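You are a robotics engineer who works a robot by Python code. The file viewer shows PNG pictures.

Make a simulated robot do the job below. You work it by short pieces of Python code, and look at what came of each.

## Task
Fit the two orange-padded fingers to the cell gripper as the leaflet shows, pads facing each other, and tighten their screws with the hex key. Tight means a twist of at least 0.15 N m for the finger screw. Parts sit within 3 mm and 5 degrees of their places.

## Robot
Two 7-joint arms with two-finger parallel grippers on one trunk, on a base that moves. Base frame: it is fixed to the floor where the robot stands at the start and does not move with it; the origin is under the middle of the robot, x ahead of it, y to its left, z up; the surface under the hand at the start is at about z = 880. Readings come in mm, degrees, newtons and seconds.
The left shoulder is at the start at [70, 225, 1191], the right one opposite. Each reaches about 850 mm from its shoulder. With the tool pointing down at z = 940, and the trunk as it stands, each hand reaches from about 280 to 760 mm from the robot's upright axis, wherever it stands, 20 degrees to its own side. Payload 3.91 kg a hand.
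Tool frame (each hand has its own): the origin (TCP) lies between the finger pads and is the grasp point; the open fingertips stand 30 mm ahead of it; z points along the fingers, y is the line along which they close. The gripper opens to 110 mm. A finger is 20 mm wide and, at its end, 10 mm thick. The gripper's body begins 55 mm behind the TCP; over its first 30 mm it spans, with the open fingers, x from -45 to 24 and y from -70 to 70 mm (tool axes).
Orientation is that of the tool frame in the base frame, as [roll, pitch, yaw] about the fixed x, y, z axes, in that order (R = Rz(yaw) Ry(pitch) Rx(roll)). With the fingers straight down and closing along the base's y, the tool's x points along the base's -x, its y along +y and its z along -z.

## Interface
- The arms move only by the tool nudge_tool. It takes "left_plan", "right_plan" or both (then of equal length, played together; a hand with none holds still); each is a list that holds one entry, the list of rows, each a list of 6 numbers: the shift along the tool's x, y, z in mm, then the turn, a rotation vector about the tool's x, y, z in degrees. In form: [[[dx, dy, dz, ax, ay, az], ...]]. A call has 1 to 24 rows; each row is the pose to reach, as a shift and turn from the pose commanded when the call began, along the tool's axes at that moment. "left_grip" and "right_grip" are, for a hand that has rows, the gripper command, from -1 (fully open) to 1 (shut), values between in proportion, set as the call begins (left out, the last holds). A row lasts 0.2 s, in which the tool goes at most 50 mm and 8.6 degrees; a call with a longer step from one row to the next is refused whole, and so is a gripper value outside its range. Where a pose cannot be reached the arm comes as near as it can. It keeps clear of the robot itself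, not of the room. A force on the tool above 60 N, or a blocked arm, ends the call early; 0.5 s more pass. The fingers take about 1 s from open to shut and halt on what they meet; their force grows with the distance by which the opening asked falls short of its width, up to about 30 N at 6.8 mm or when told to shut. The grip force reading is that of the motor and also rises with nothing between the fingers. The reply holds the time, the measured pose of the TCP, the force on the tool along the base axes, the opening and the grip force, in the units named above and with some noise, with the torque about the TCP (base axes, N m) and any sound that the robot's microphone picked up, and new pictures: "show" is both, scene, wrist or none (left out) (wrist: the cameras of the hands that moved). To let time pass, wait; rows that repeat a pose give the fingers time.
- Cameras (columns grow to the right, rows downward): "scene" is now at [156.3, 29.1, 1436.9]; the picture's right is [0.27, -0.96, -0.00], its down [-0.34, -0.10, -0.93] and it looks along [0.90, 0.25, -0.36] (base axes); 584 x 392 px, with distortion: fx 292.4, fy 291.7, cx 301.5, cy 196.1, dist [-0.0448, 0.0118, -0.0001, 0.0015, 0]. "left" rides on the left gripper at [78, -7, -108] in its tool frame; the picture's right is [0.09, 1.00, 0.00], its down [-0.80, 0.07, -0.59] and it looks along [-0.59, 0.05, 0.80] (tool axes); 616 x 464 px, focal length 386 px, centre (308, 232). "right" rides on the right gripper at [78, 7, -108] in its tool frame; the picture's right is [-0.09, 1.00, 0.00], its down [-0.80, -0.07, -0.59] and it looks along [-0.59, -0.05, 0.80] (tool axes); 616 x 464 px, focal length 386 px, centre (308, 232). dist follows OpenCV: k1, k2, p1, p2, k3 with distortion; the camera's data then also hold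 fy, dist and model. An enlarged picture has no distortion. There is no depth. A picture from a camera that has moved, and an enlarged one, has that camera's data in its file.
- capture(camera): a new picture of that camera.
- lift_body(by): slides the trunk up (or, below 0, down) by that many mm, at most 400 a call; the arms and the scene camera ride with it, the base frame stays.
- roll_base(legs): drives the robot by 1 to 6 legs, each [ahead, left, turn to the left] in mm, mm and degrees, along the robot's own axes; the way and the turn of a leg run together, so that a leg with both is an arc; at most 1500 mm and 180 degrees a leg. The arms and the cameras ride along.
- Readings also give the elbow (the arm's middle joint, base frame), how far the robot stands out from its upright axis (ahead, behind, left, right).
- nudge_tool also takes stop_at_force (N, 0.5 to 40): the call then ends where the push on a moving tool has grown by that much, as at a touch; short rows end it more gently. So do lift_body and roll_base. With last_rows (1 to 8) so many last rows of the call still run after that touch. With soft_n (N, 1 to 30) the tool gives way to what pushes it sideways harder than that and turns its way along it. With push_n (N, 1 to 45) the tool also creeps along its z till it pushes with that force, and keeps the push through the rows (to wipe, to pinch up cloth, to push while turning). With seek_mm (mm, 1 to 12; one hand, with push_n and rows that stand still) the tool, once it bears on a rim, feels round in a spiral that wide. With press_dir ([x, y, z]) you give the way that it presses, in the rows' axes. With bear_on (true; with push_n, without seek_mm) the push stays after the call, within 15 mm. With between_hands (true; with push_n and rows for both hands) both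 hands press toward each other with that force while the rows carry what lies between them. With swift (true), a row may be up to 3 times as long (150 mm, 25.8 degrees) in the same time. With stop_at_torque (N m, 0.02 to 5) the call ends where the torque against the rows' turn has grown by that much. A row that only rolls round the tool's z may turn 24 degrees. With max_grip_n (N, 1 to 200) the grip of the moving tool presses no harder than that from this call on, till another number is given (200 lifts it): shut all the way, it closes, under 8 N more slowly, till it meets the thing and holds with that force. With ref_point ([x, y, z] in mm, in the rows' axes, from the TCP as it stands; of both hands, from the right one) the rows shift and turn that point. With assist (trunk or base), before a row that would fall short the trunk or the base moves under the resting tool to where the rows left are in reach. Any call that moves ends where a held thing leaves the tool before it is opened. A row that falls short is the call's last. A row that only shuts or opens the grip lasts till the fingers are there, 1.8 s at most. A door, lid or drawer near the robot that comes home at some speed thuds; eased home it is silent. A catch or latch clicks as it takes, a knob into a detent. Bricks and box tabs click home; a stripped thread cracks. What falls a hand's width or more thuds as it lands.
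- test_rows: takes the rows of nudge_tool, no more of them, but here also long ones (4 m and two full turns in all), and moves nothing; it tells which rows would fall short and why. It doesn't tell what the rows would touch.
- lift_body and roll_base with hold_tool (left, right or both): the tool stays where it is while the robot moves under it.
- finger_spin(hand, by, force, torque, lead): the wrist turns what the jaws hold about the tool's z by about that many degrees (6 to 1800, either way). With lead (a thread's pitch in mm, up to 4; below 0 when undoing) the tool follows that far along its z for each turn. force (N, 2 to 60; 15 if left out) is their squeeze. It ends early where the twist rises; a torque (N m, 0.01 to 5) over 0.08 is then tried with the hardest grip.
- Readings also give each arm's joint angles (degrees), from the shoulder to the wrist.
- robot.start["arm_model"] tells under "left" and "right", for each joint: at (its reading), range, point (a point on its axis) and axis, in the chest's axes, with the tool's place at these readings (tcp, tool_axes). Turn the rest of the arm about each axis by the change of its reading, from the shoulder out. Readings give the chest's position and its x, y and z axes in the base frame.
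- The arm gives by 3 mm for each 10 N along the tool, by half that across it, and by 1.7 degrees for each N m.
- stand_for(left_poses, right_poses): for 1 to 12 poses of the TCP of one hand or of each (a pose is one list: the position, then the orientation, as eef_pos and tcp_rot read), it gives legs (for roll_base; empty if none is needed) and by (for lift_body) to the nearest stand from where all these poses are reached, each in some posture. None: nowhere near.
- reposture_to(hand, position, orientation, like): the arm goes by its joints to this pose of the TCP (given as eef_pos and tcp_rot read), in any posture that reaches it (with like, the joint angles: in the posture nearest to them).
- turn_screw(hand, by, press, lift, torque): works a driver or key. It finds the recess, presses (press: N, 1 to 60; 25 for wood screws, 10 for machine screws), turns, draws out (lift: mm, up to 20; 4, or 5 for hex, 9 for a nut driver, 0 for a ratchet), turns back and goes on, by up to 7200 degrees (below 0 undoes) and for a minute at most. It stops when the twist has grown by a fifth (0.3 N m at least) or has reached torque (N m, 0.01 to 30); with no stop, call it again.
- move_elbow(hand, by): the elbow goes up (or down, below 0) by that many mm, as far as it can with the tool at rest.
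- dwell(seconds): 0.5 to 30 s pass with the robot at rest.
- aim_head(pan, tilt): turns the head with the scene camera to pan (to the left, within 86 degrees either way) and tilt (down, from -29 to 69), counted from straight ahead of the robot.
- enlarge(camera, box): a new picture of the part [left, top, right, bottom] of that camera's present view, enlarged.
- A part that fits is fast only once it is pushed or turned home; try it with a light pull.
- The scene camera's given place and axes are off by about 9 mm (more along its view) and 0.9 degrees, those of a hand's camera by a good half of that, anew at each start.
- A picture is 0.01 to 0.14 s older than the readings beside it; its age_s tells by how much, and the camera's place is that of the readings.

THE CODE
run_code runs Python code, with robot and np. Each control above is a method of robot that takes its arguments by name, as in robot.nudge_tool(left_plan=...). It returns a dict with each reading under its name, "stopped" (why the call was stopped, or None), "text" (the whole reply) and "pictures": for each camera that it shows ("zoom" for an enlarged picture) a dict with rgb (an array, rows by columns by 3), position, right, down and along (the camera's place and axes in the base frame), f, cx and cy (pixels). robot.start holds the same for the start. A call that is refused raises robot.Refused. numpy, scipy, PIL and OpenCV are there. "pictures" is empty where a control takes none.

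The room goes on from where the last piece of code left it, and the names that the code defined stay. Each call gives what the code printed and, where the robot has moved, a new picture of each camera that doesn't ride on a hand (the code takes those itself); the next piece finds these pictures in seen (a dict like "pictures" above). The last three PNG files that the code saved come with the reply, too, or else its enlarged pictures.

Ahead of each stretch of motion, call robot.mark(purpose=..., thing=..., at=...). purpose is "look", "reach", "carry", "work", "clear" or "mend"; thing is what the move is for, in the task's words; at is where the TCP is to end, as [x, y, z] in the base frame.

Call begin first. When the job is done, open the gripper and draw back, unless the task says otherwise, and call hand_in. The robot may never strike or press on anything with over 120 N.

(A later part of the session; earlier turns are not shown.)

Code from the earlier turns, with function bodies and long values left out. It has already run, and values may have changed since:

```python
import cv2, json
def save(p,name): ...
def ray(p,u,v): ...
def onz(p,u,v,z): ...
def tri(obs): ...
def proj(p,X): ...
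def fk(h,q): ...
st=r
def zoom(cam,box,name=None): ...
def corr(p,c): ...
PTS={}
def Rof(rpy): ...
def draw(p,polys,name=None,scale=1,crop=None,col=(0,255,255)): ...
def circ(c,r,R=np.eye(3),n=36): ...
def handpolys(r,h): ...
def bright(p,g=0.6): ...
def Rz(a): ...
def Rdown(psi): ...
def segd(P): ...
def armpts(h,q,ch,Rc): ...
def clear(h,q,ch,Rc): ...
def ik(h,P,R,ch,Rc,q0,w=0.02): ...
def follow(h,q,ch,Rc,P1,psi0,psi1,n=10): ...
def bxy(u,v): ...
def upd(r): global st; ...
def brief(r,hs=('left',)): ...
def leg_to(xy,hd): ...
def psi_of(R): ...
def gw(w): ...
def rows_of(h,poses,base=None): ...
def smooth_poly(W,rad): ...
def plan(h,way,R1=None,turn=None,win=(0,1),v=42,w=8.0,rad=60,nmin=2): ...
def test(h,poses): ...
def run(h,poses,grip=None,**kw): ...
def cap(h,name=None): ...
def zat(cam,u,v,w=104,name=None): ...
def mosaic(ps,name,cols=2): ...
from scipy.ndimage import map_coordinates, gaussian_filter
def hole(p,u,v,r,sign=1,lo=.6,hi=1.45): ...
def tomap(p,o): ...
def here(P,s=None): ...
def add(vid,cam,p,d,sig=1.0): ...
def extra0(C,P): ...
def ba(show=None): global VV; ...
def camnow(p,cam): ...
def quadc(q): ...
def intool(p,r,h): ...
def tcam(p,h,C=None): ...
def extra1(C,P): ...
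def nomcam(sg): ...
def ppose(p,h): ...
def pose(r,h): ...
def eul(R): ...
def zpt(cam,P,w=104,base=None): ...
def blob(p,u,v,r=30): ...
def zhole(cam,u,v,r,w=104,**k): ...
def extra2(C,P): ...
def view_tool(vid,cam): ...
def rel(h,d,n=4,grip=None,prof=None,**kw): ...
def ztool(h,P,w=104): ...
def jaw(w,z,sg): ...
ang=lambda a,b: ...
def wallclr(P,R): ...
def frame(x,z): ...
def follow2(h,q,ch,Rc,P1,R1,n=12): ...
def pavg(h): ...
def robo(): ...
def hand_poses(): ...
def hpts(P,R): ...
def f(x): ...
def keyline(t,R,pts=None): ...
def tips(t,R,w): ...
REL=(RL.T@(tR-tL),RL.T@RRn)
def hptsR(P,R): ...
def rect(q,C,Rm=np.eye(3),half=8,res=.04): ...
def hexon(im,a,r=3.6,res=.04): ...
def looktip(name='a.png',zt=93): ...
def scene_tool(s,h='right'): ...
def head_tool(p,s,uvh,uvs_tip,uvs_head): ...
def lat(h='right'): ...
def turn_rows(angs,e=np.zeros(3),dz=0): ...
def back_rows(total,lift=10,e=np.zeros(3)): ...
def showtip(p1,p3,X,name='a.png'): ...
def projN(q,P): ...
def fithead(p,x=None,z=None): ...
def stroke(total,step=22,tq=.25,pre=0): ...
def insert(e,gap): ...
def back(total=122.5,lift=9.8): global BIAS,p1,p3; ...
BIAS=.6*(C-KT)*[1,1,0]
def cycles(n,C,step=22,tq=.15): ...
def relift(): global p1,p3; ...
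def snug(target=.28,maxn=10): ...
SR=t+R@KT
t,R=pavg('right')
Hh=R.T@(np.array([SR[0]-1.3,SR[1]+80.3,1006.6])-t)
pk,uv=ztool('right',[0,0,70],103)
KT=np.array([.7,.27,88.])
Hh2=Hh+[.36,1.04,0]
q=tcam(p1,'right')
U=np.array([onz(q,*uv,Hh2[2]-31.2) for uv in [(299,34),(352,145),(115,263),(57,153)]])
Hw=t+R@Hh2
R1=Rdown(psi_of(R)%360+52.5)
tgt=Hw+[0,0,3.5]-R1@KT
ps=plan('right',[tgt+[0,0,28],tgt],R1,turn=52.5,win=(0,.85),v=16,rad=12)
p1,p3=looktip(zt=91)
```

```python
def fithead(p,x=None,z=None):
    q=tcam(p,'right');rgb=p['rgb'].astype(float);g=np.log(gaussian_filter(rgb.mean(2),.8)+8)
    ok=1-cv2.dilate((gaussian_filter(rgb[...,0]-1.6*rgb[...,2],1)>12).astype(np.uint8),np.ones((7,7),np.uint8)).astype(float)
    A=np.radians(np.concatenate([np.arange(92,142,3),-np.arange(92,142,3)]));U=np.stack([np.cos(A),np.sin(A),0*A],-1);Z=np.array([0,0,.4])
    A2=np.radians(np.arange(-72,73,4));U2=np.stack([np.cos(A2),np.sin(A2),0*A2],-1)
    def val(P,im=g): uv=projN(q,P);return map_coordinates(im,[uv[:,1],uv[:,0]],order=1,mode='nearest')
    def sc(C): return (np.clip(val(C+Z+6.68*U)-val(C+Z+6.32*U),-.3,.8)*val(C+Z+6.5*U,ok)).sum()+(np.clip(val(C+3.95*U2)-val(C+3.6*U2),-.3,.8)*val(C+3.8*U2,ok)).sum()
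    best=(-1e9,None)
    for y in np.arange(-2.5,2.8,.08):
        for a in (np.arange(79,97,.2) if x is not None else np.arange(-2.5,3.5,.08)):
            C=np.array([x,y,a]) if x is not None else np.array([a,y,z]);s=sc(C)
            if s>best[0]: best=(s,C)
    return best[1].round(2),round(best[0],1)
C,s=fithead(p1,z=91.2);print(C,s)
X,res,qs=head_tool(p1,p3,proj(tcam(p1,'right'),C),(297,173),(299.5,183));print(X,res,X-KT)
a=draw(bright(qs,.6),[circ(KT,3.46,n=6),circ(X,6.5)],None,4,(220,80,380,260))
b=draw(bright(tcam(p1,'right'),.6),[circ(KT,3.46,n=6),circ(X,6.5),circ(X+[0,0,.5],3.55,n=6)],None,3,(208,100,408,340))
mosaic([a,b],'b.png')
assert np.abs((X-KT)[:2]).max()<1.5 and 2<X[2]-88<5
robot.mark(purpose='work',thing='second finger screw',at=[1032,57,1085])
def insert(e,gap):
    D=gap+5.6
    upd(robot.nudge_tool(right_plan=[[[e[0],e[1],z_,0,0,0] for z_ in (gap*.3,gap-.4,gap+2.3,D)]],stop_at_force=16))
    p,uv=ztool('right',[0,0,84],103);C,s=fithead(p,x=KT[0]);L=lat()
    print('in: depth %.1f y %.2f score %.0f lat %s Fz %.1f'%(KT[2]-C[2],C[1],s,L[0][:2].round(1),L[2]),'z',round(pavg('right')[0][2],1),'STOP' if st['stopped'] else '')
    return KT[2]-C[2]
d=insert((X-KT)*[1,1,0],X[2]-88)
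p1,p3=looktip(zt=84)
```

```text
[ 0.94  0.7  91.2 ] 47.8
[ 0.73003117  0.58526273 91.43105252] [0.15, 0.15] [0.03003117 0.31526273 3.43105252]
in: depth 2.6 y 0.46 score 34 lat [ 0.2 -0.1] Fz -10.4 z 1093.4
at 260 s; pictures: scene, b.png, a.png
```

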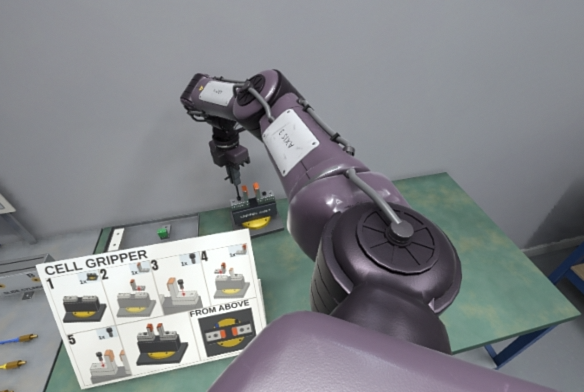

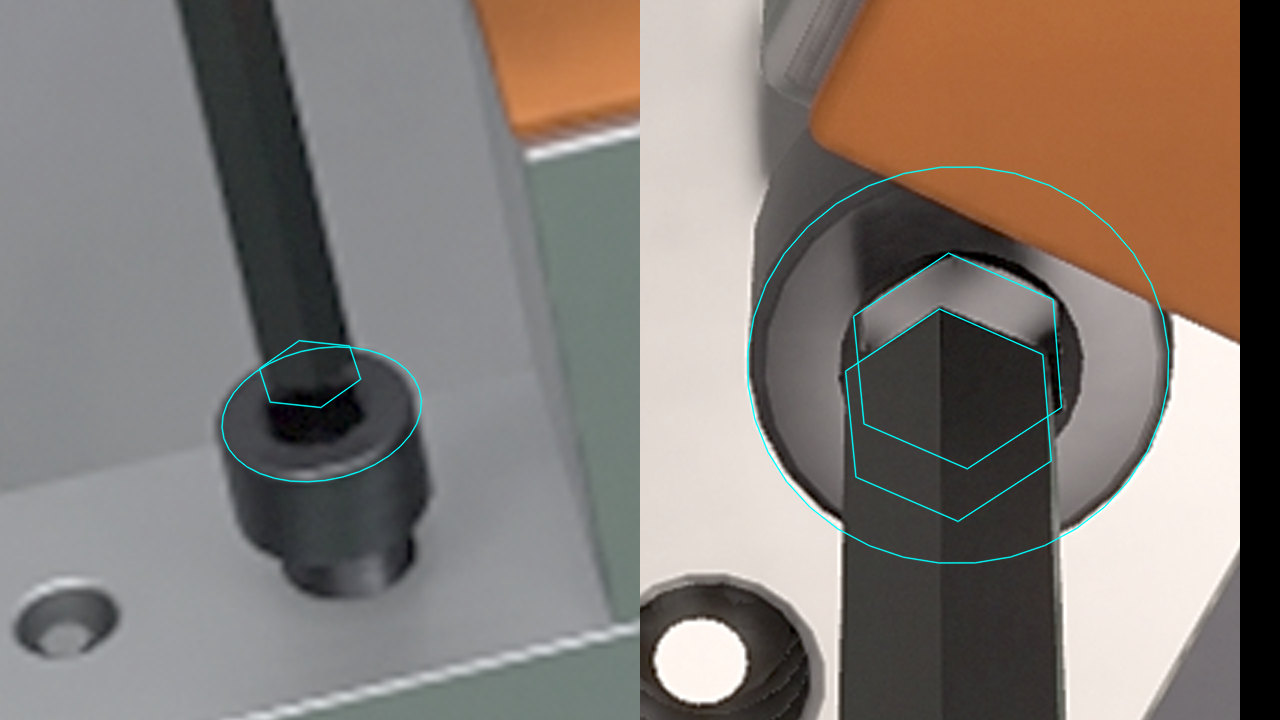

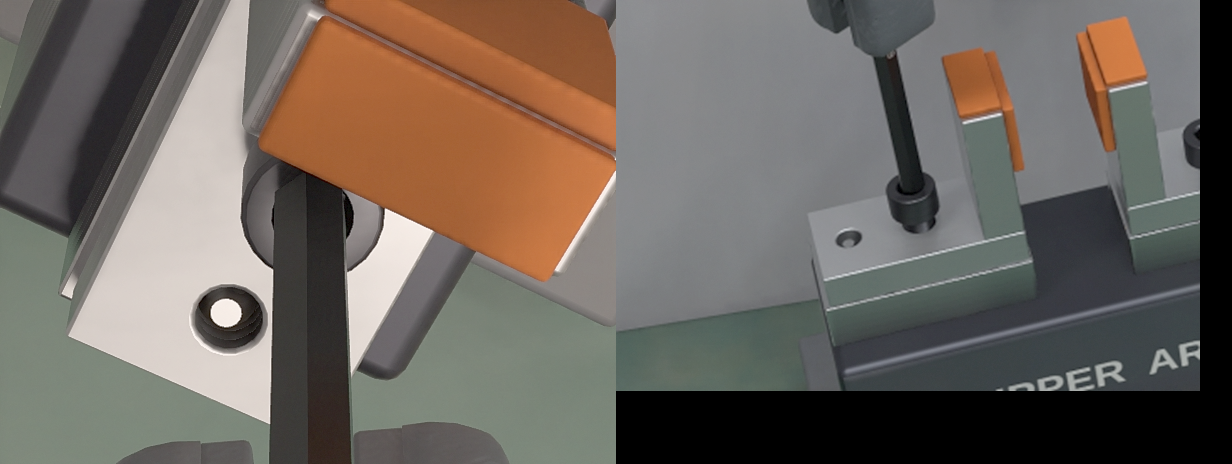

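```python
print(fithead(p1,z=88))
robot.mark(purpose='mend',thing='second finger screw',at=[1032,57,1089])
C=relift();showtip(p1,p3,C,'b.png')
d=insert((C-KT)*[1,1,0]+[-.35,0,0],1.6)
p1,p3=looktip(zt=84)
```

```text
(array([-0.58,  0.38, 88.  ]), np.float64(34.3))
out [-0.9   0.86 89.5 ] 31.6 [0.4, -0.2, -0.8]
in: depth -2.8 y -0.02 score 47 lat [ 0.8 -0.8] Fz -13.3 z 1094.3
at 262 s; pictures: scene, b.png, a.png
```

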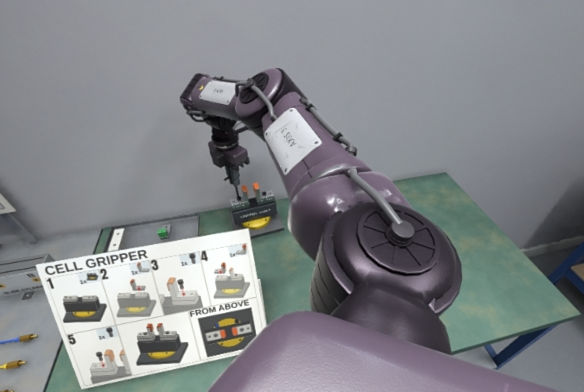

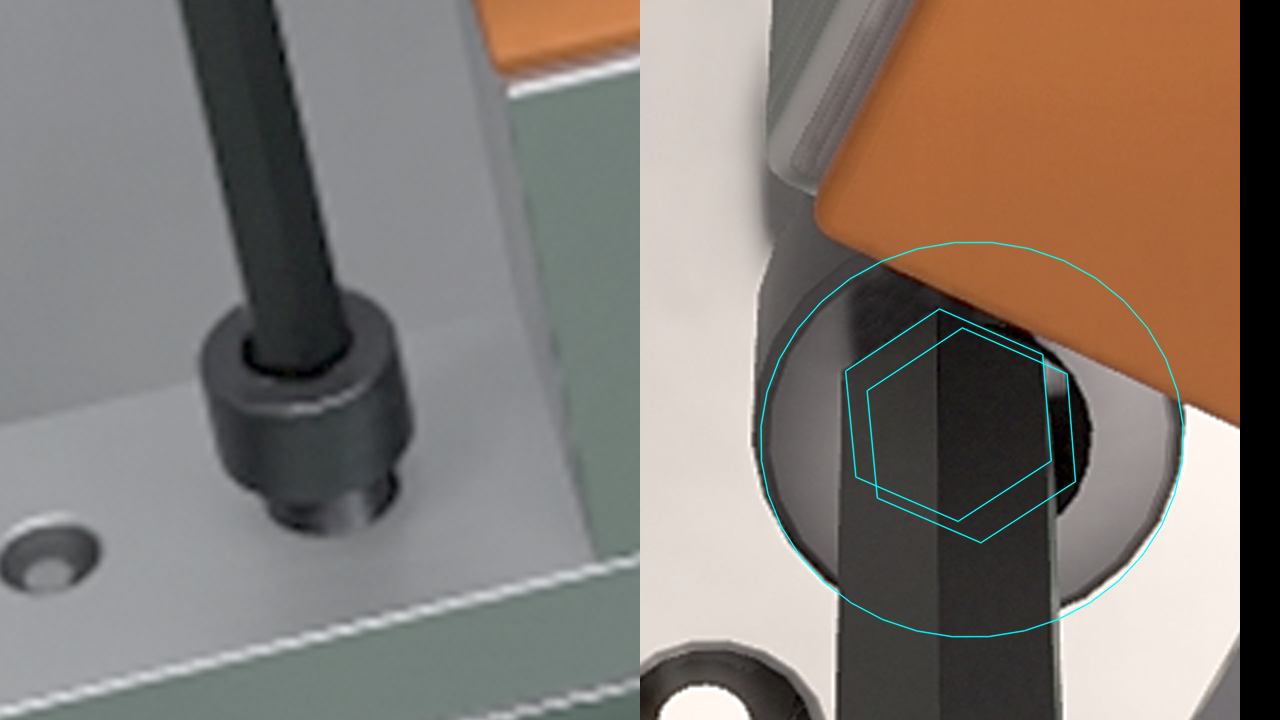

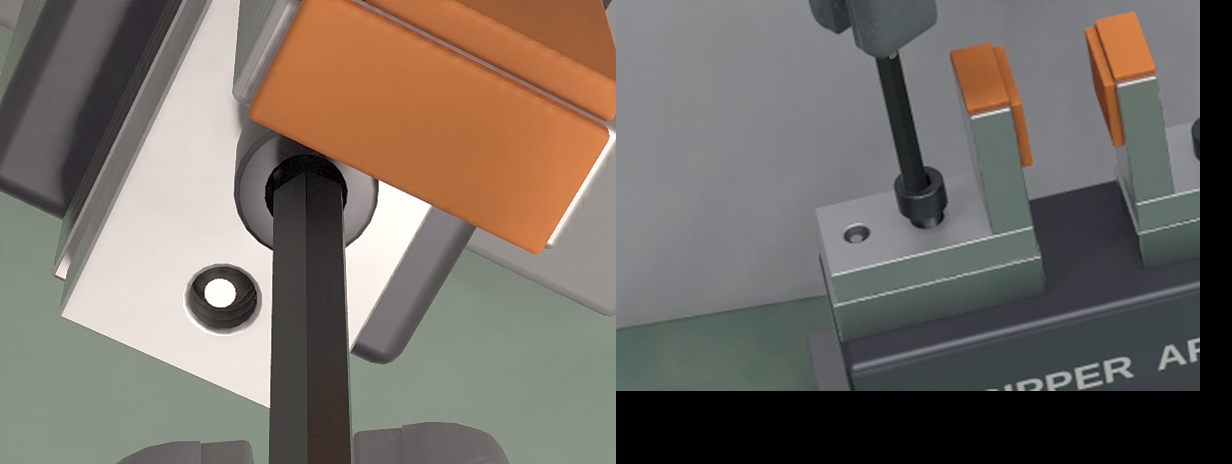

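```python
def state_in():
    p,uv=ztool('right',[0,0,84],103);C,s=fithead(p,x=KT[0]);L=lat()
    print('in: depth %.1f y %.2f score %.0f lat %s Fz %.1f'%(KT[2]-C[2],C[1],s,L[0][:2].round(1),L[2]),'z',round(pavg('right')[0][2],1),'STOP' if st['stopped'] else '')
    return KT[2]-C[2]
def slide():
    p,uv=ztool('right',[0,0,84],103);C,s=fithead(p,z=88);e=(C-KT)*[1,1,0];n=np.linalg.norm(e);L=lat();print('slide',e.round(2))
    e=e*(n+.6)/max(n,.2)+L[0]*.3;up=max(0,(-L[2]-5)*.3)
    upd(robot.nudge_tool(right_plan=[[[float(e[0]*k),float(e[1]*k),float(-up*u),0,0,0] for k,u in [(.2,1),(.6,1),(1,1),(1,0)]]]))
    return state_in()
d=slide()
p1,p3=looktip(zt=84)
```

```text
slide [ 1.2  -0.29  0.  ]
in: depth -2.8 y 0.06 score 44 lat [-1.4  1.1] Fz -12.6 z 1094.2
at 263 s; pictures: scene, a.png
```

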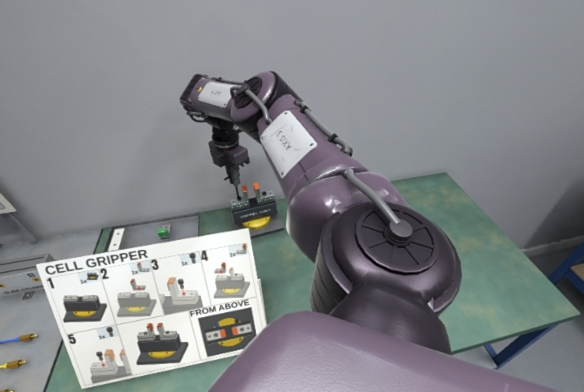

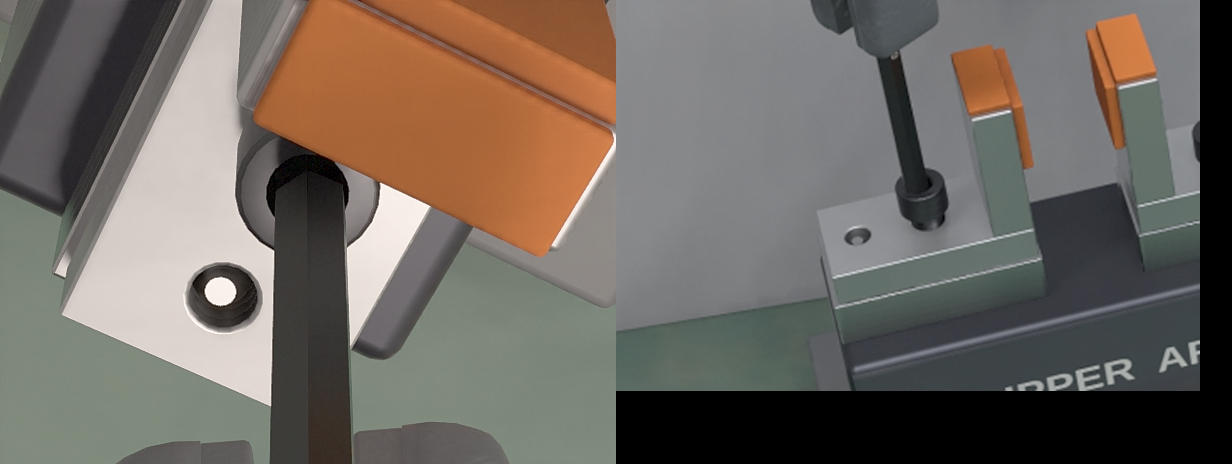

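```python
upd(robot.nudge_tool(right_plan=[[[0,0,-z_,0,0,0] for z_ in (2,3,3.6)]]))
p1,p3=looktip(zt=84);print(fithead(p1,z=88),lat(),pavg('right')[0],st['chest position'])
```

```text
(array([1.74e+00, 6.00e-02, 8.80e+01]), np.float64(46.4)) (array([-2.25705217,  0.07279902,  0.        ]), np.float64(-0.00913648417762038), np.float64(-7.690496081178001)) [1031.22023857   58.24101286 1094.1906793 ] [227.5, 59.4, 1402.5]
at 264 s; pictures: scene, a.png
```

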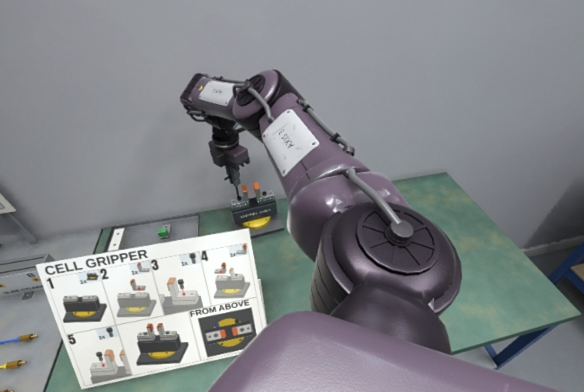

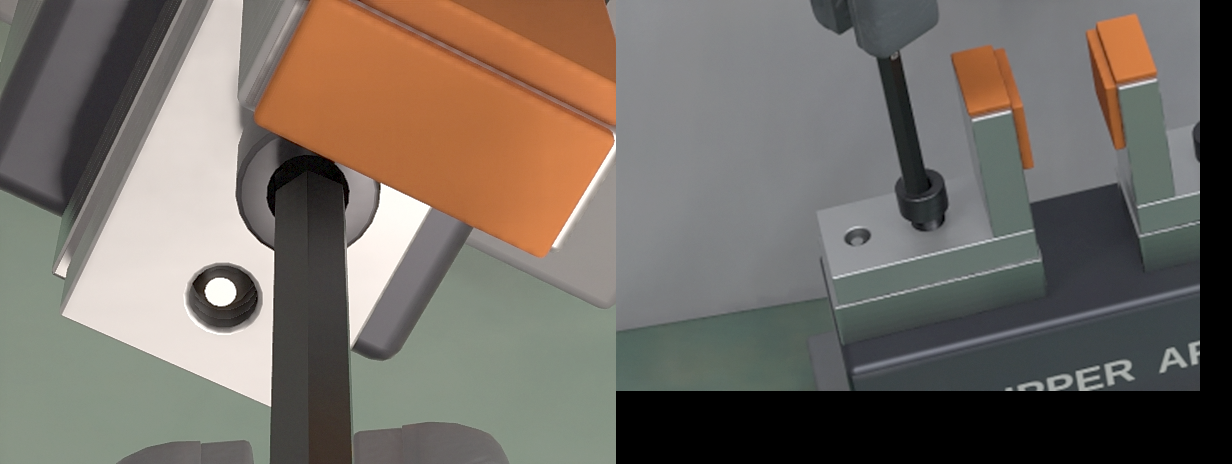

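```python
upd(robot.nudge_tool(right_plan=[[[0,0,-z_,0,0,0] for z_ in (.8,1.5,2.1)]]))
p1,p3=looktip(zt=84);print(fithead(p1,z=88),lat(),pavg('right')[0],st['chest position'])
```

```text
(array([-0.26,  0.22, 88.  ]), np.float64(41.1)) (array([-0.84641041, -0.40338195,  0.        ]), np.float64(-0.029966188369892236), np.float64(-0.8997411820411467)) [1031.44884554   57.56306727 1092.53424679] [229.3, 60.4, 1402.3]
at 265 s; pictures: scene, a.png
```

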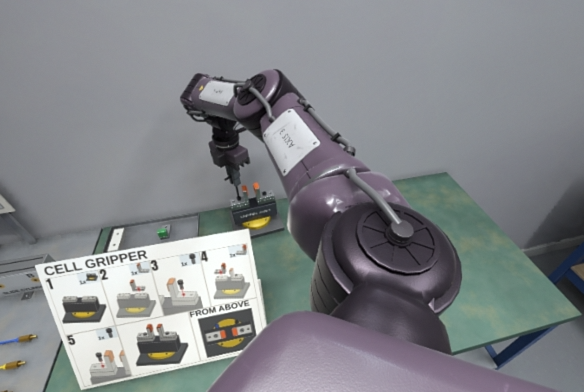

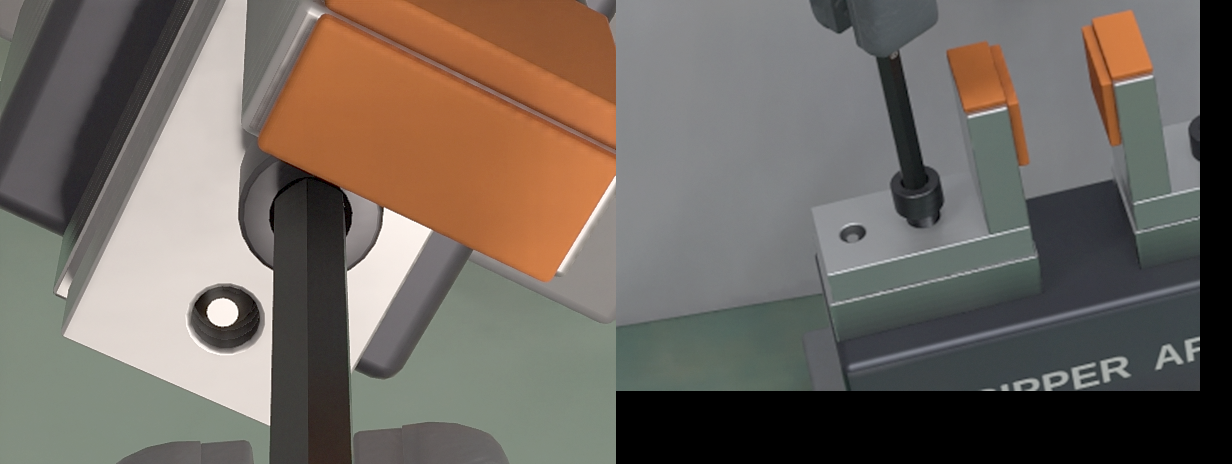

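```python
def back(total=122.5,lift=10.3):
    global BIAS,p1,p3
    rows=back_rows(total,lift,np.clip(lat()[0]*.3,-.8,.8));b=Rz(-total)@BIAS
    for r in rows: k=-r[5]/total;r[0]+=float(b[0]*k);r[1]+=float(b[1]*k)
    rows[-1][2]+=.7;rows.append(rows[-1][:2]+[rows[-1][2]+1.1]+rows[-1][3:])
    upd(robot.nudge_tool(right_plan=[rows]))
    p1,p3=looktip(None,zt=91);C,s=fithead(p1,z=89.8);print('out',C,s,'psi',round(psi_of(pavg('right')[1])%360,1),st['right_force'],'z',round(pavg('right')[0][2],1),st['stopped'] or '')
    BIAS=BIAS+.35*(C-KT)*[1,1,0]
    return C,s
robot.mark(purpose='work',thing='second finger screw',at=[1032,57,1085])
print(BIAS)
a=stroke(124,pre=3.5,tq=.15)
if not st['stopped']:
    C,s=back();showtip(p1,p3,C)
```

```text
[-0.216  0.324  0.   ]
turn: 123.9 to psi 178.7 Mz -0.02 lat [0.8 0.3] Fz -5.1 z 1088.1 w 5.8 [85.4, 44.0, -118.2, 9.3, -80.3, 30.4, 111.8]  []
out [ 0.22 -0.5  89.8 ] 37.2 psi 301.1 [-1.1, -0.7, 0.0] z 1096.1
at 269 s; pictures: scene, a.png
```

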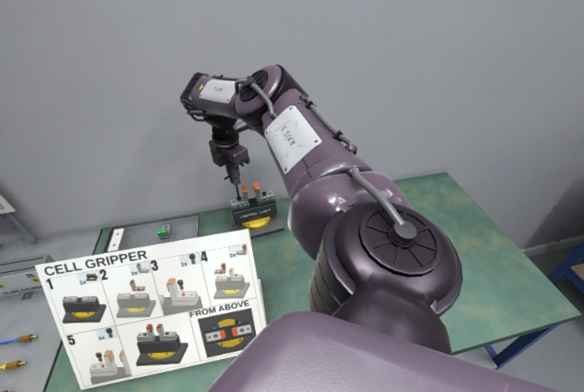

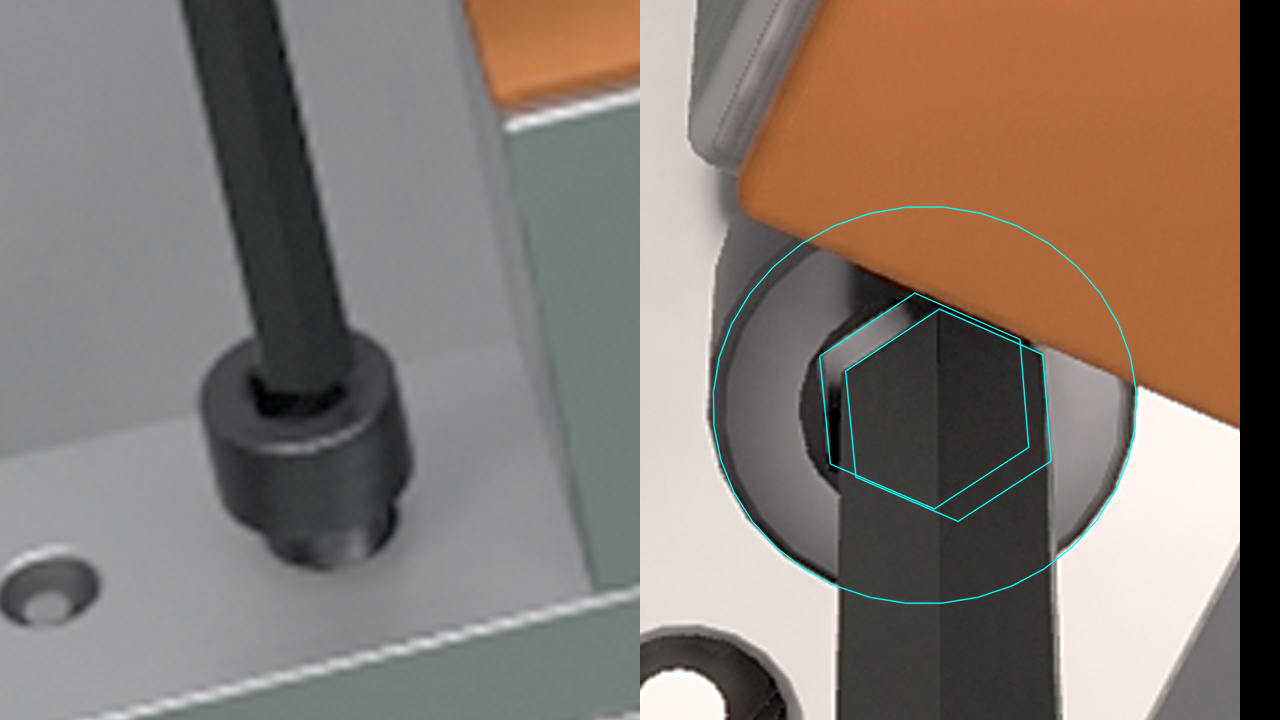

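```python
def insert(e,gap):
    D=gap+5.2
    upd(robot.nudge_tool(right_plan=[[[e[0],e[1],z_,0,0,0] for z_ in (gap*.3,gap-.2,gap+2.2,D)]],stop_at_force=16))
    return state_in()
def slide():
    p,uv=ztool('right',[0,0,84],103);C,s=fithead(p,z=88);e=(C-KT)*[1,1,0];n=np.linalg.norm(e);L=lat();print('slide',e.round(2))
    e=np.clip(e*(n+.5)/max(n,.2)+L[0]*.5,-2.5,2.5);up=max(0,(-L[2]-2)*.42)
    upd(robot.nudge_tool(right_plan=[[[float(e[0]*k),float(e[1]*k),float(-up*u),0,0,0] for k,u in [(.6,.5),(1,.85),(1,1),(1,.7),(1,0)]]]))
    return state_in()
def isin(d): return d>3.6 or (d>1.5 and lat()[2]>-5.5)
def cycles(n,C,step=22,tq=.15):
    for i in range(n):
        d=insert((C-KT)*[.9,.9,0]+[-.15,0,0],2.1)
        if not isin(d): d=slide()
        if not isin(d): print('not in');return None
        a=stroke(122.5,step=step,pre=5.2-d,tq=tq)
        if st['stopped'] or a<115 or lat()[1]<-.1: return None
        C,s=back()
        if s<22 or st['stopped']: print('unsure');return None
    return C
C=cycles(5,C)
if C is not None: showtip(p1,p3,C)
else: p1,p3=looktip(zt=84)
```

```text
in: depth 5.0 y 0.30 score 40 lat [1.5 0.5] Fz -4.3 z 1089.7 
turn: 122.0 to psi 178.8 Mz -0.05 lat [ 0.8 -1.3] Fz -3.5 z 1088.4 w 5.8 [85.3, 43.8, -118.6, 9.3, -80.2, 30.6, 112.2]  []
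out [ 1.42  0.22 89.8 ] 41.3 psi 301.0 [0.2, -0.5, -0.7] z 1094.0 
in: depth 5.2 y 0.06 score 38 lat [1.4 0.2] Fz -4.0 z 1088.3 
turn: 122.3 to psi 178.6 Mz -0.00 lat [-0.  -0.1] Fz -6.5 z 1087.4 w 5.8 [84.8, 43.9, -117.9, 9.4, -79.7, 30.0, 112.5]  []
out [ 0.54  1.18 89.8 ] 29.1 psi 301.1 [0.2, 0.1, -0.7] z 1094.2 
in: depth 5.0 y 0.06 score 35 lat [ 0.5 -1.2] Fz -4.1 z 1087.6 
turn: 122.3 to psi 178.6 Mz -0.01 lat [ 0.1 -0.7] Fz -6.4 z 1087.6 w 5.8 [84.4, 43.8, -117.0, 8.8, -79.8, 29.7, 111.9]  []
out [-0.1  -0.74 89.8 ] 35.3 psi 300.9 [-0.7, -0.9, -0.2] z 1092.6 
in: depth -2.4 y 0.22 score 35 lat [1.  0.9] Fz -14.7 z 1091.9 
slide [ 1.04 -0.05  0.  ]
in: depth -2.4 y 0.14 score 35 lat [-0.3 -0.3] Fz -11.4 z 1092.3 
not in
at 288 s; pictures: scene, a.png
```

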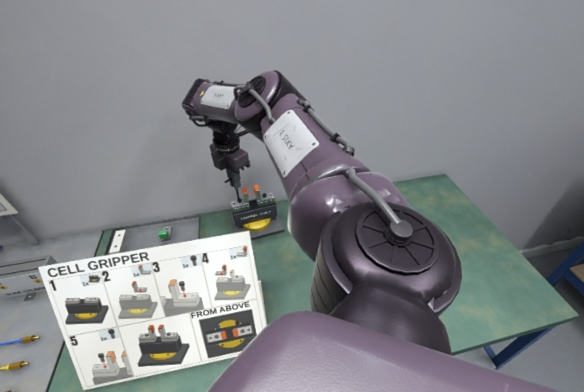

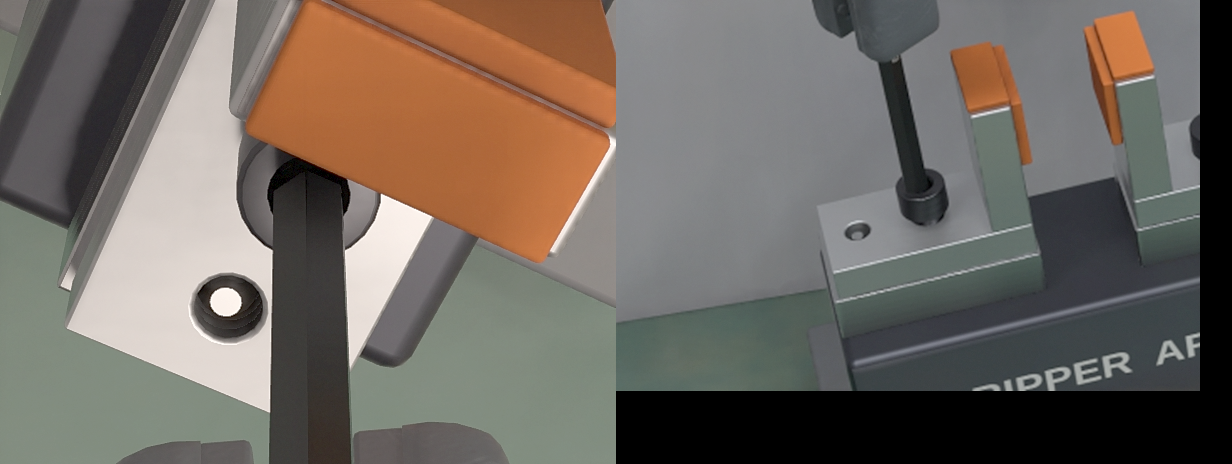

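```python
def slide():
    p,uv=ztool('right',[0,0,84],103);C,s=fithead(p,z=88);e=(C-KT)*[1,1,0];n=np.linalg.norm(e);L=lat();print('slide',e.round(2))
    e=np.clip(e*(n+1.3)/max(n,.2)+L[0]*.7,-3.2,3.2);up=max(0,(-L[2]-2.5)*.48)
    upd(robot.nudge_tool(right_plan=[[[float(e[0]*k),float(e[1]*k),float(-up*u),0,0,0] for k,u in [(.5,.3),(1,.6),(1,.85),(1,1)]]]))
    return state_in()
robot.mark(purpose='mend',thing='second finger screw',at=[1032,57,1087])
d=slide();p1,p3=looktip(zt=84)
```

```text
slide [ 0.96 -0.13  0.  ]
in: depth 5.0 y 0.30 score 32 lat [-2.2  0.4] Fz -0.2 z 1089.8
at 289 s; pictures: scene, a.png
```

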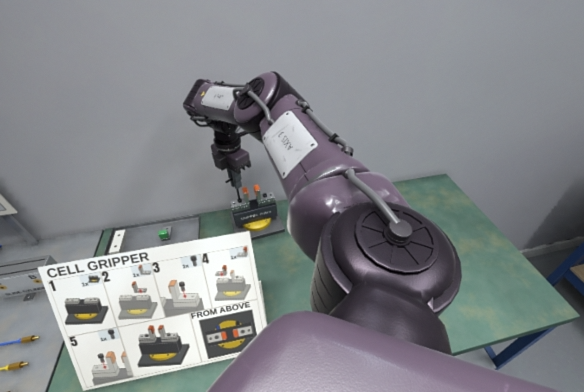

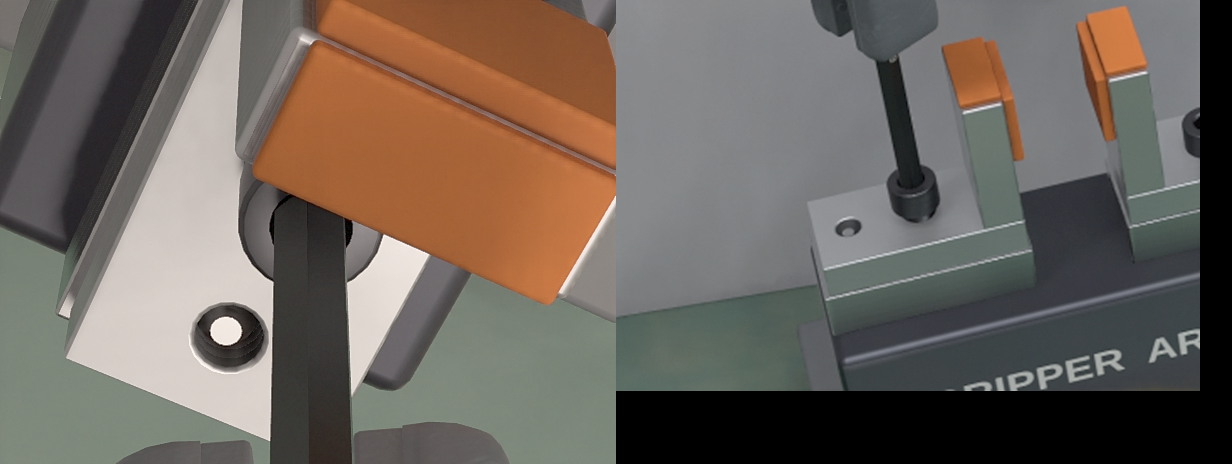

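```python
NS=4
def aim():
    gap=float(np.clip(.7*(pavg('right')[0][2]-(1094.0-.417*NS))+.3*1.6,.3,3.5));C,s=fithead(p1,z=88+gap);print('   gap %.1f'%gap,C,s);return C
def cycles(n,step=22,tq=.15):
    global NS
    for i in range(n):
        C=aim();d=insert((C-KT)*[.9,.9,0]+[-.1,0,0],C[2]-88)
        if not isin(d): d=slide()
        if not isin(d): print('not in');return None
        a=stroke(122.5,step=step,pre=5.2-d,tq=tq);NS+=1
        if st['stopped'] or a<115 or lat()[1]<-.1: return None
        C,s=back()
        if s<18 or st['stopped']: print('unsure');return None
    return C
robot.mark(purpose='work',thing='second finger screw',at=[1032,57,1085])
a=stroke(122.5,pre=1.0,tq=.15);NS+=1
if not st['stopped']:
    C,s=back();C=cycles(3)
if C is not None: showtip(p1,p3,C)
else: p1,p3=looktip(zt=84)
print(NS)
```

```text
turn: 122.9 to psi 178.6 Mz -0.01 lat [2.3 1.7] Fz -4.7 z 1087.0 w 5.8 [83.8, 43.2, -121.0, 8.4, -78.5, 34.1, 113.2]  []
out [ 0.22 -1.06 89.8 ] 36.8 psi 301.0 [-0.2, 0.1, -1.1] z 1093.5 
   gap 1.6 [ 0.3  -1.06 89.58] 36.9
in: depth -0.2 y 1.26 score 32 lat [-0.1  0.9] Fz -11.9 z 1092.1 
slide [0.08 0.99 0.  ]
in: depth 1.6 y -0.66 score 34 lat [ 0.2 -1.4] Fz -0.9 z 1091.3 
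turn: 122.6 to psi 178.4 Mz -0.04 lat [-0.1  1.5] Fz -6.7 z 1086.9 w 5.8 [84.2, 44.7, -110.4, 8.3, -81.1, 24.0, 109.6]  []
out [ 1.42 -0.74 89.8 ] 35.8 psi 301.0 [0.5, 0.0, -0.1] z 1094.0 
   gap 2.2 [ 1.18 -0.74 90.24] 35.9
in: depth -0.8 y 0.38 score 34 lat [1.2 0. ] Fz -12.5 z 1090.9 
slide [0.32 0.11 0.  ]
in: depth 4.2 y -0.02 score 31 lat [-1. -1.] Fz 1.4 z 1089.9 
turn: 122.6 to psi 178.5 Mz 0.00 lat [1.3 1. ] Fz -4.9 z 1086.8 w 5.8 [84.3, 43.7, -117.7, 8.7, -79.6, 30.6, 112.2]  []
out [ 0.62  0.54 89.8 ] 31.7 psi 301.0 [-0.3, 0.4, -0.6] z 1092.3 
   gap 1.3 [ 0.86  0.54 89.32] 31.8
in: depth -1.8 y 0.54 score 32 lat [ 0.2 -0.4] Fz -12.0 z 1091.5 
slide [0.64 0.19 0.  ]
in: depth 4.0 y 0.22 score 30 lat [-1.8  0.4] Fz 1.2 z 1088.9 
turn: 122.2 to psi 178.6 Mz -0.01 lat [1.8 0.9] Fz -6.0 z 1086.0 w 5.8 [84.6, 44.3, -118.9, 10.1, -79.0, 31.5, 113.0]  []
out [-0.74 -0.1  89.8 ] 31.0 psi 300.9 [0.0, -0.3, -0.7] z 1091.4 
8
at 315 s; pictures: scene, a.png
```

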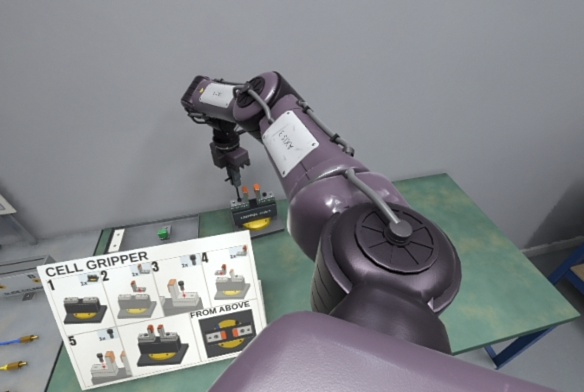

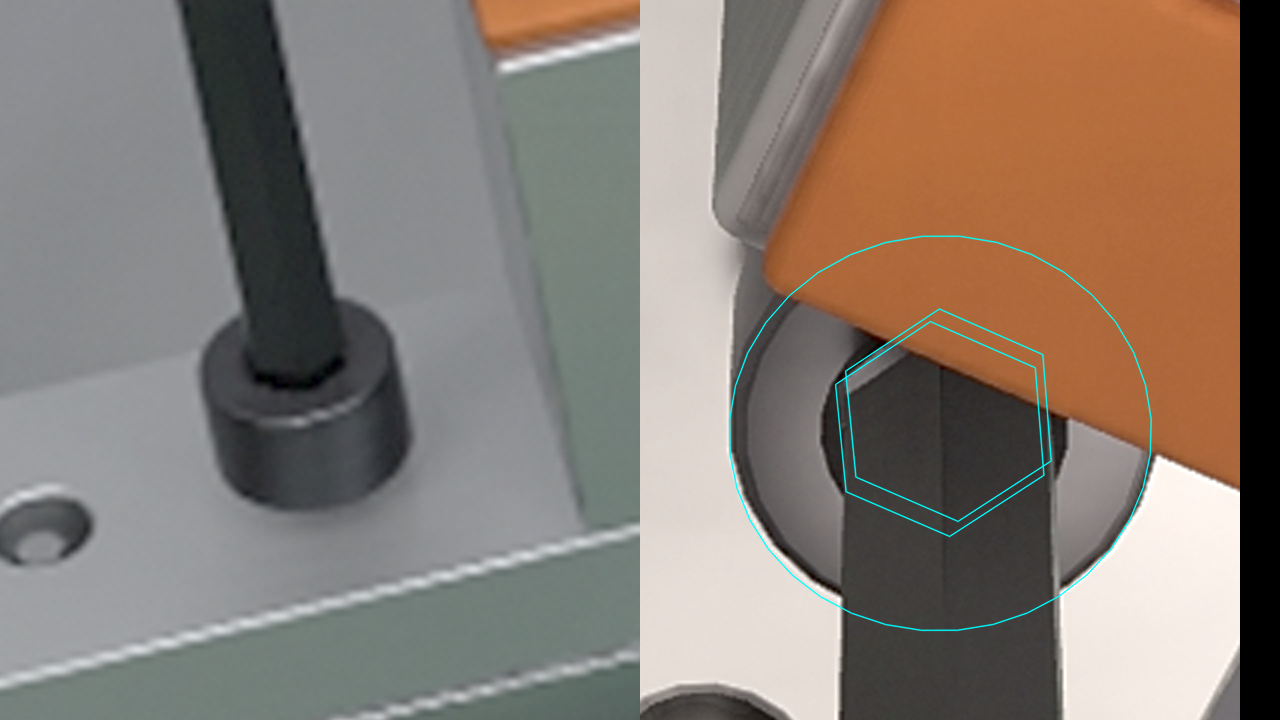

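```python
KT=np.array([-.12,.3,88.]);BIAS=BIAS*.5
C=cycles(2)
if C is not None:
    showtip(p1,p3,C,'b.png')
    C=cycles(3,step=10,tq=.18)
if C is not None: showtip(p1,p3,C)
else: p1,p3=looktip(zt=84)
print(NS)
```

```text
gap 1.0 [-3.400e-01 -2.000e-02  8.899e+01] 31.0
in: depth 5.4 y 0.30 score 30 lat [1.  0.2] Fz 0.1 z 1086.8 
turn: 122.5 to psi 178.5 Mz 0.01 lat [ 0.4 -0.9] Fz -6.4 z 1085.3 w 5.8 [83.2, 42.3, -115.7, 5.5, -80.5, 29.5, 110.3]  []
out [-0.26  1.1  89.8 ] 23.6 psi 301.1 [0.0, -0.5, 0.3] z 1091.2 
   gap 1.1 [6.000e-02 1.100e+00 8.912e+01] 24.0
in: depth 5.2 y -0.10 score 27 lat [-1.8 -0.2] Fz 0.0 z 1085.1 
turn: 122.5 to psi 178.5 Mz 0.00 lat [0.5 0.8] Fz -5.6 z 1083.9 w 5.8 [84.6, 45.0, -115.7, 10.7, -79.4, 28.4, 112.6]  []
out [-0.58 -0.42 89.8 ] 28.8 psi 301.0 [-0.1, 0.4, -0.5] z 1090.7 
   gap 1.1 [-0.18 -0.42 89.11] 28.8
in: depth 4.8 y 0.06 score 27 lat [1.2 0.2] Fz -1.0 z 1085.1 
turn: 122.4 to psi 178.6 Mz -0.00 lat [ 0.1 -0.7] Fz -4.0 z 1084.6 w 5.8 [83.6, 43.2, -116.1, 7.5, -79.9, 29.6, 111.3]  []
out [ 0.38  0.46 89.8 ] 27.5 psi 300.9 [-0.3, 1.5, -0.1] z 1091.4 
   gap 1.9 [ 0.3   0.46 89.89] 27.5
in: depth 5.4 y 0.22 score 27 lat [-0.2  0.7] Fz -0.8 z 1084.3 
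turn: 122.1 to psi 178.8 Mz -0.12 lat [ 0.2 -0.7] Fz -6.0 z 1084.4 w 5.8 [84.0, 43.5, -118.3, 8.8, -79.1, 31.0, 112.4]  []
12
at 337 s; pictures: scene, b.png, a.png
```

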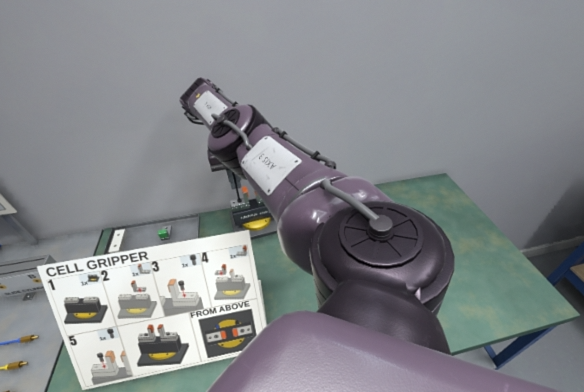

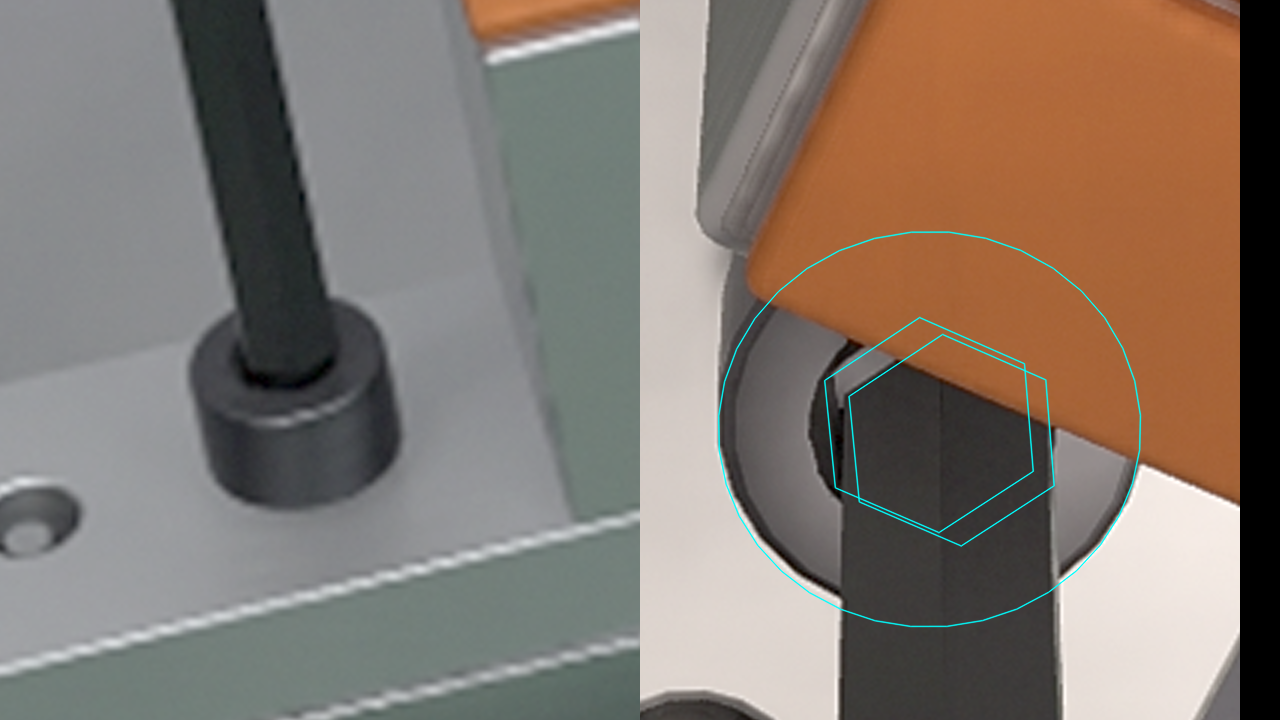

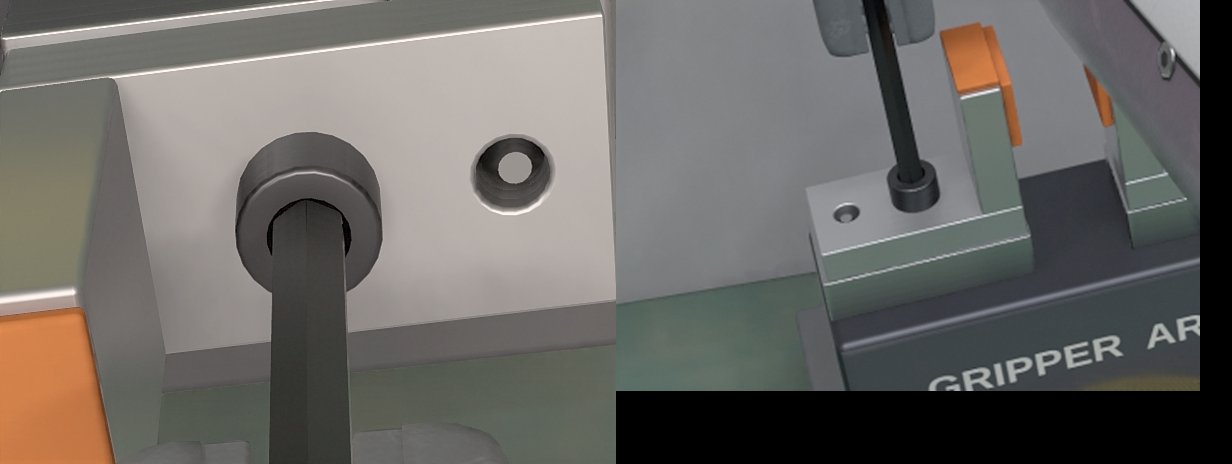

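```python
for i in range(7):
    a=3.0 if -lat()[1]<.17 else 1.8
    upd(robot.nudge_tool(right_plan=[[[0,0,0,0,0,a*k] for k in (.5,1)]]));L=lat()
    print('psi %.1f Mz %.2f lat %s Fz %.1f w %.1f'%(psi_of(pavg('right')[1])%360,L[1],L[0][:2].round(1),L[2],st['right_width']),st['stopped'] or '',[l for l in st['text'].split('\n') if not l.startswith(('time','left','right','trunk','robot x','stands','chest','head','stopped'))])
    if -L[1]>=.28 or st['stopped'] or st['right_width']>6.8: break
p1,p3=looktip(zt=84)
```

```text
psi 175.8 Mz -0.10 lat [ 0.8 -0.1] Fz -6.6 w 5.8  []
psi 172.9 Mz -0.12 lat [ 0.6 -0.8] Fz -6.2 w 5.8  []
psi 170.1 Mz -0.16 lat [-0.2 -1. ] Fz -5.9 w 5.8  []
psi 167.1 Mz -0.24 lat [-0.1 -0.9] Fz -7.3 w 5.8  []
psi 165.2 Mz -0.25 lat [-0.7 -2.2] Fz -8.5 w 5.9  []
psi 163.8 Mz -0.28 lat [-1.1 -1.1] Fz -6.2 w 5.9  []
at 342 s; pictures: scene, a.png
```

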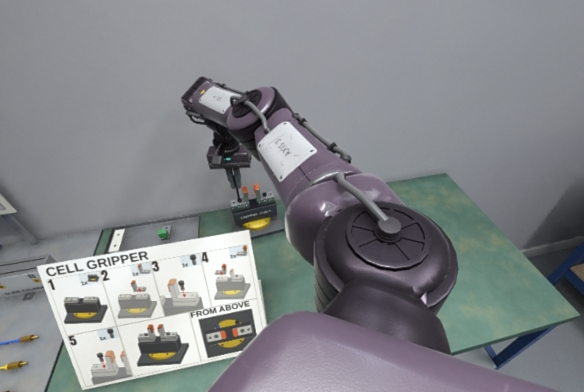

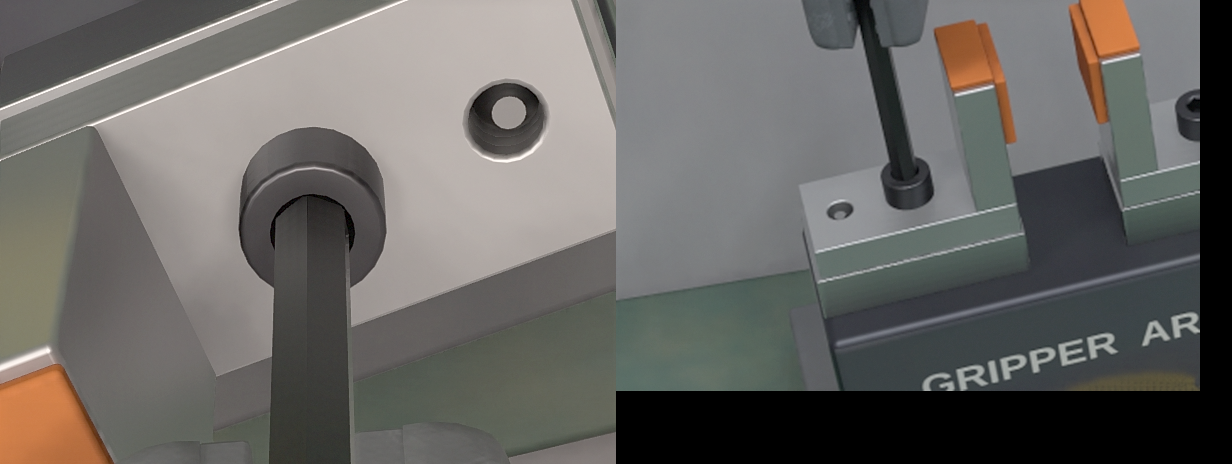

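```python
robot.mark(purpose='clear',thing='second finger screw',at=[1032,57,1145])
upd(robot.nudge_tool(right_plan=[[[0,0,-.8,0,0,-3],[0,0,-2.2,0,0,-5.3],[0,0,-7,0,0,-5.3],[0,0,-18,0,0,-5.3],[0,0,-34,0,0,-11],[0,0,-50,0,0,-18],[0,0,-62,0,0,-24]]]));brief(st,('right',))
pa,uv=zpt('right',PTS['hL']+[0,-4,15],130);pb,uv=zpt('right',PTS['hR']+[0,4,15],130);pk,uv=ztool('right',[0,0,70],103);R6=cap('right')
mosaic([R6,draw(bright(tcam(pk,'right'),.6),[circ(KT,3.46,n=6)]),pa,pb],'a.png')
tL,RL=pavg('left');t,R=pavg('right');RR=RL@REL[1];GR=tL+RL@(REL[0]+[0,0,-.6]);print(GR)
turn=(51.6+25+180)-psi_of(R)%360
ps=plan('right',[[955,62,1300],[760,230,1370],GR+RR@[0,-10,-55]],RR,turn=turn,rad=80,v=45,w=7);r=test('right',ps);print(len(ps),r['text'])
print([round(min(segd(p) for p in hptsR(*pp))) for pp in ps])
```

```text
t 343.6 stopped None base [222.5, 56.7, 51.6] chest z 1408.4
right [1032.7, 57.6, 1143.9] [179.8, 0.1, -173.0] F [0.1, 0.6, -0.9] M [0.02, 0.0, 0.0] w 5.8 gf 29.9 
   q [ 100.    51.7 -127.7   28.1  -80.5   29.2  111.5] elbow [745.6, -9.6, 1431.8] leaflet clr 251
  > right joints allow a turn about the tool's z of: [60.0, -290.0]
[ 539.90123566  389.35240795 1336.79492955]
17 right hand would fall short: row 3, 4, 5, 6, 7, 8, 9, 10, 11, 12, 13, 14 (row 3: joint 3, 5 at its end (1 is at the shoulder); short by 22.0 mm and 3.0 degrees; another posture of the arm reaches the last pose; with assist the robot looks for a place from which the rows are in reach)
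[198, 218, 202, 178, 156, 136, 120, 115, 124, 143, 167, 194, 223, 241, 248, 257, 262]
at 344 s; pictures: scene, a.png
```

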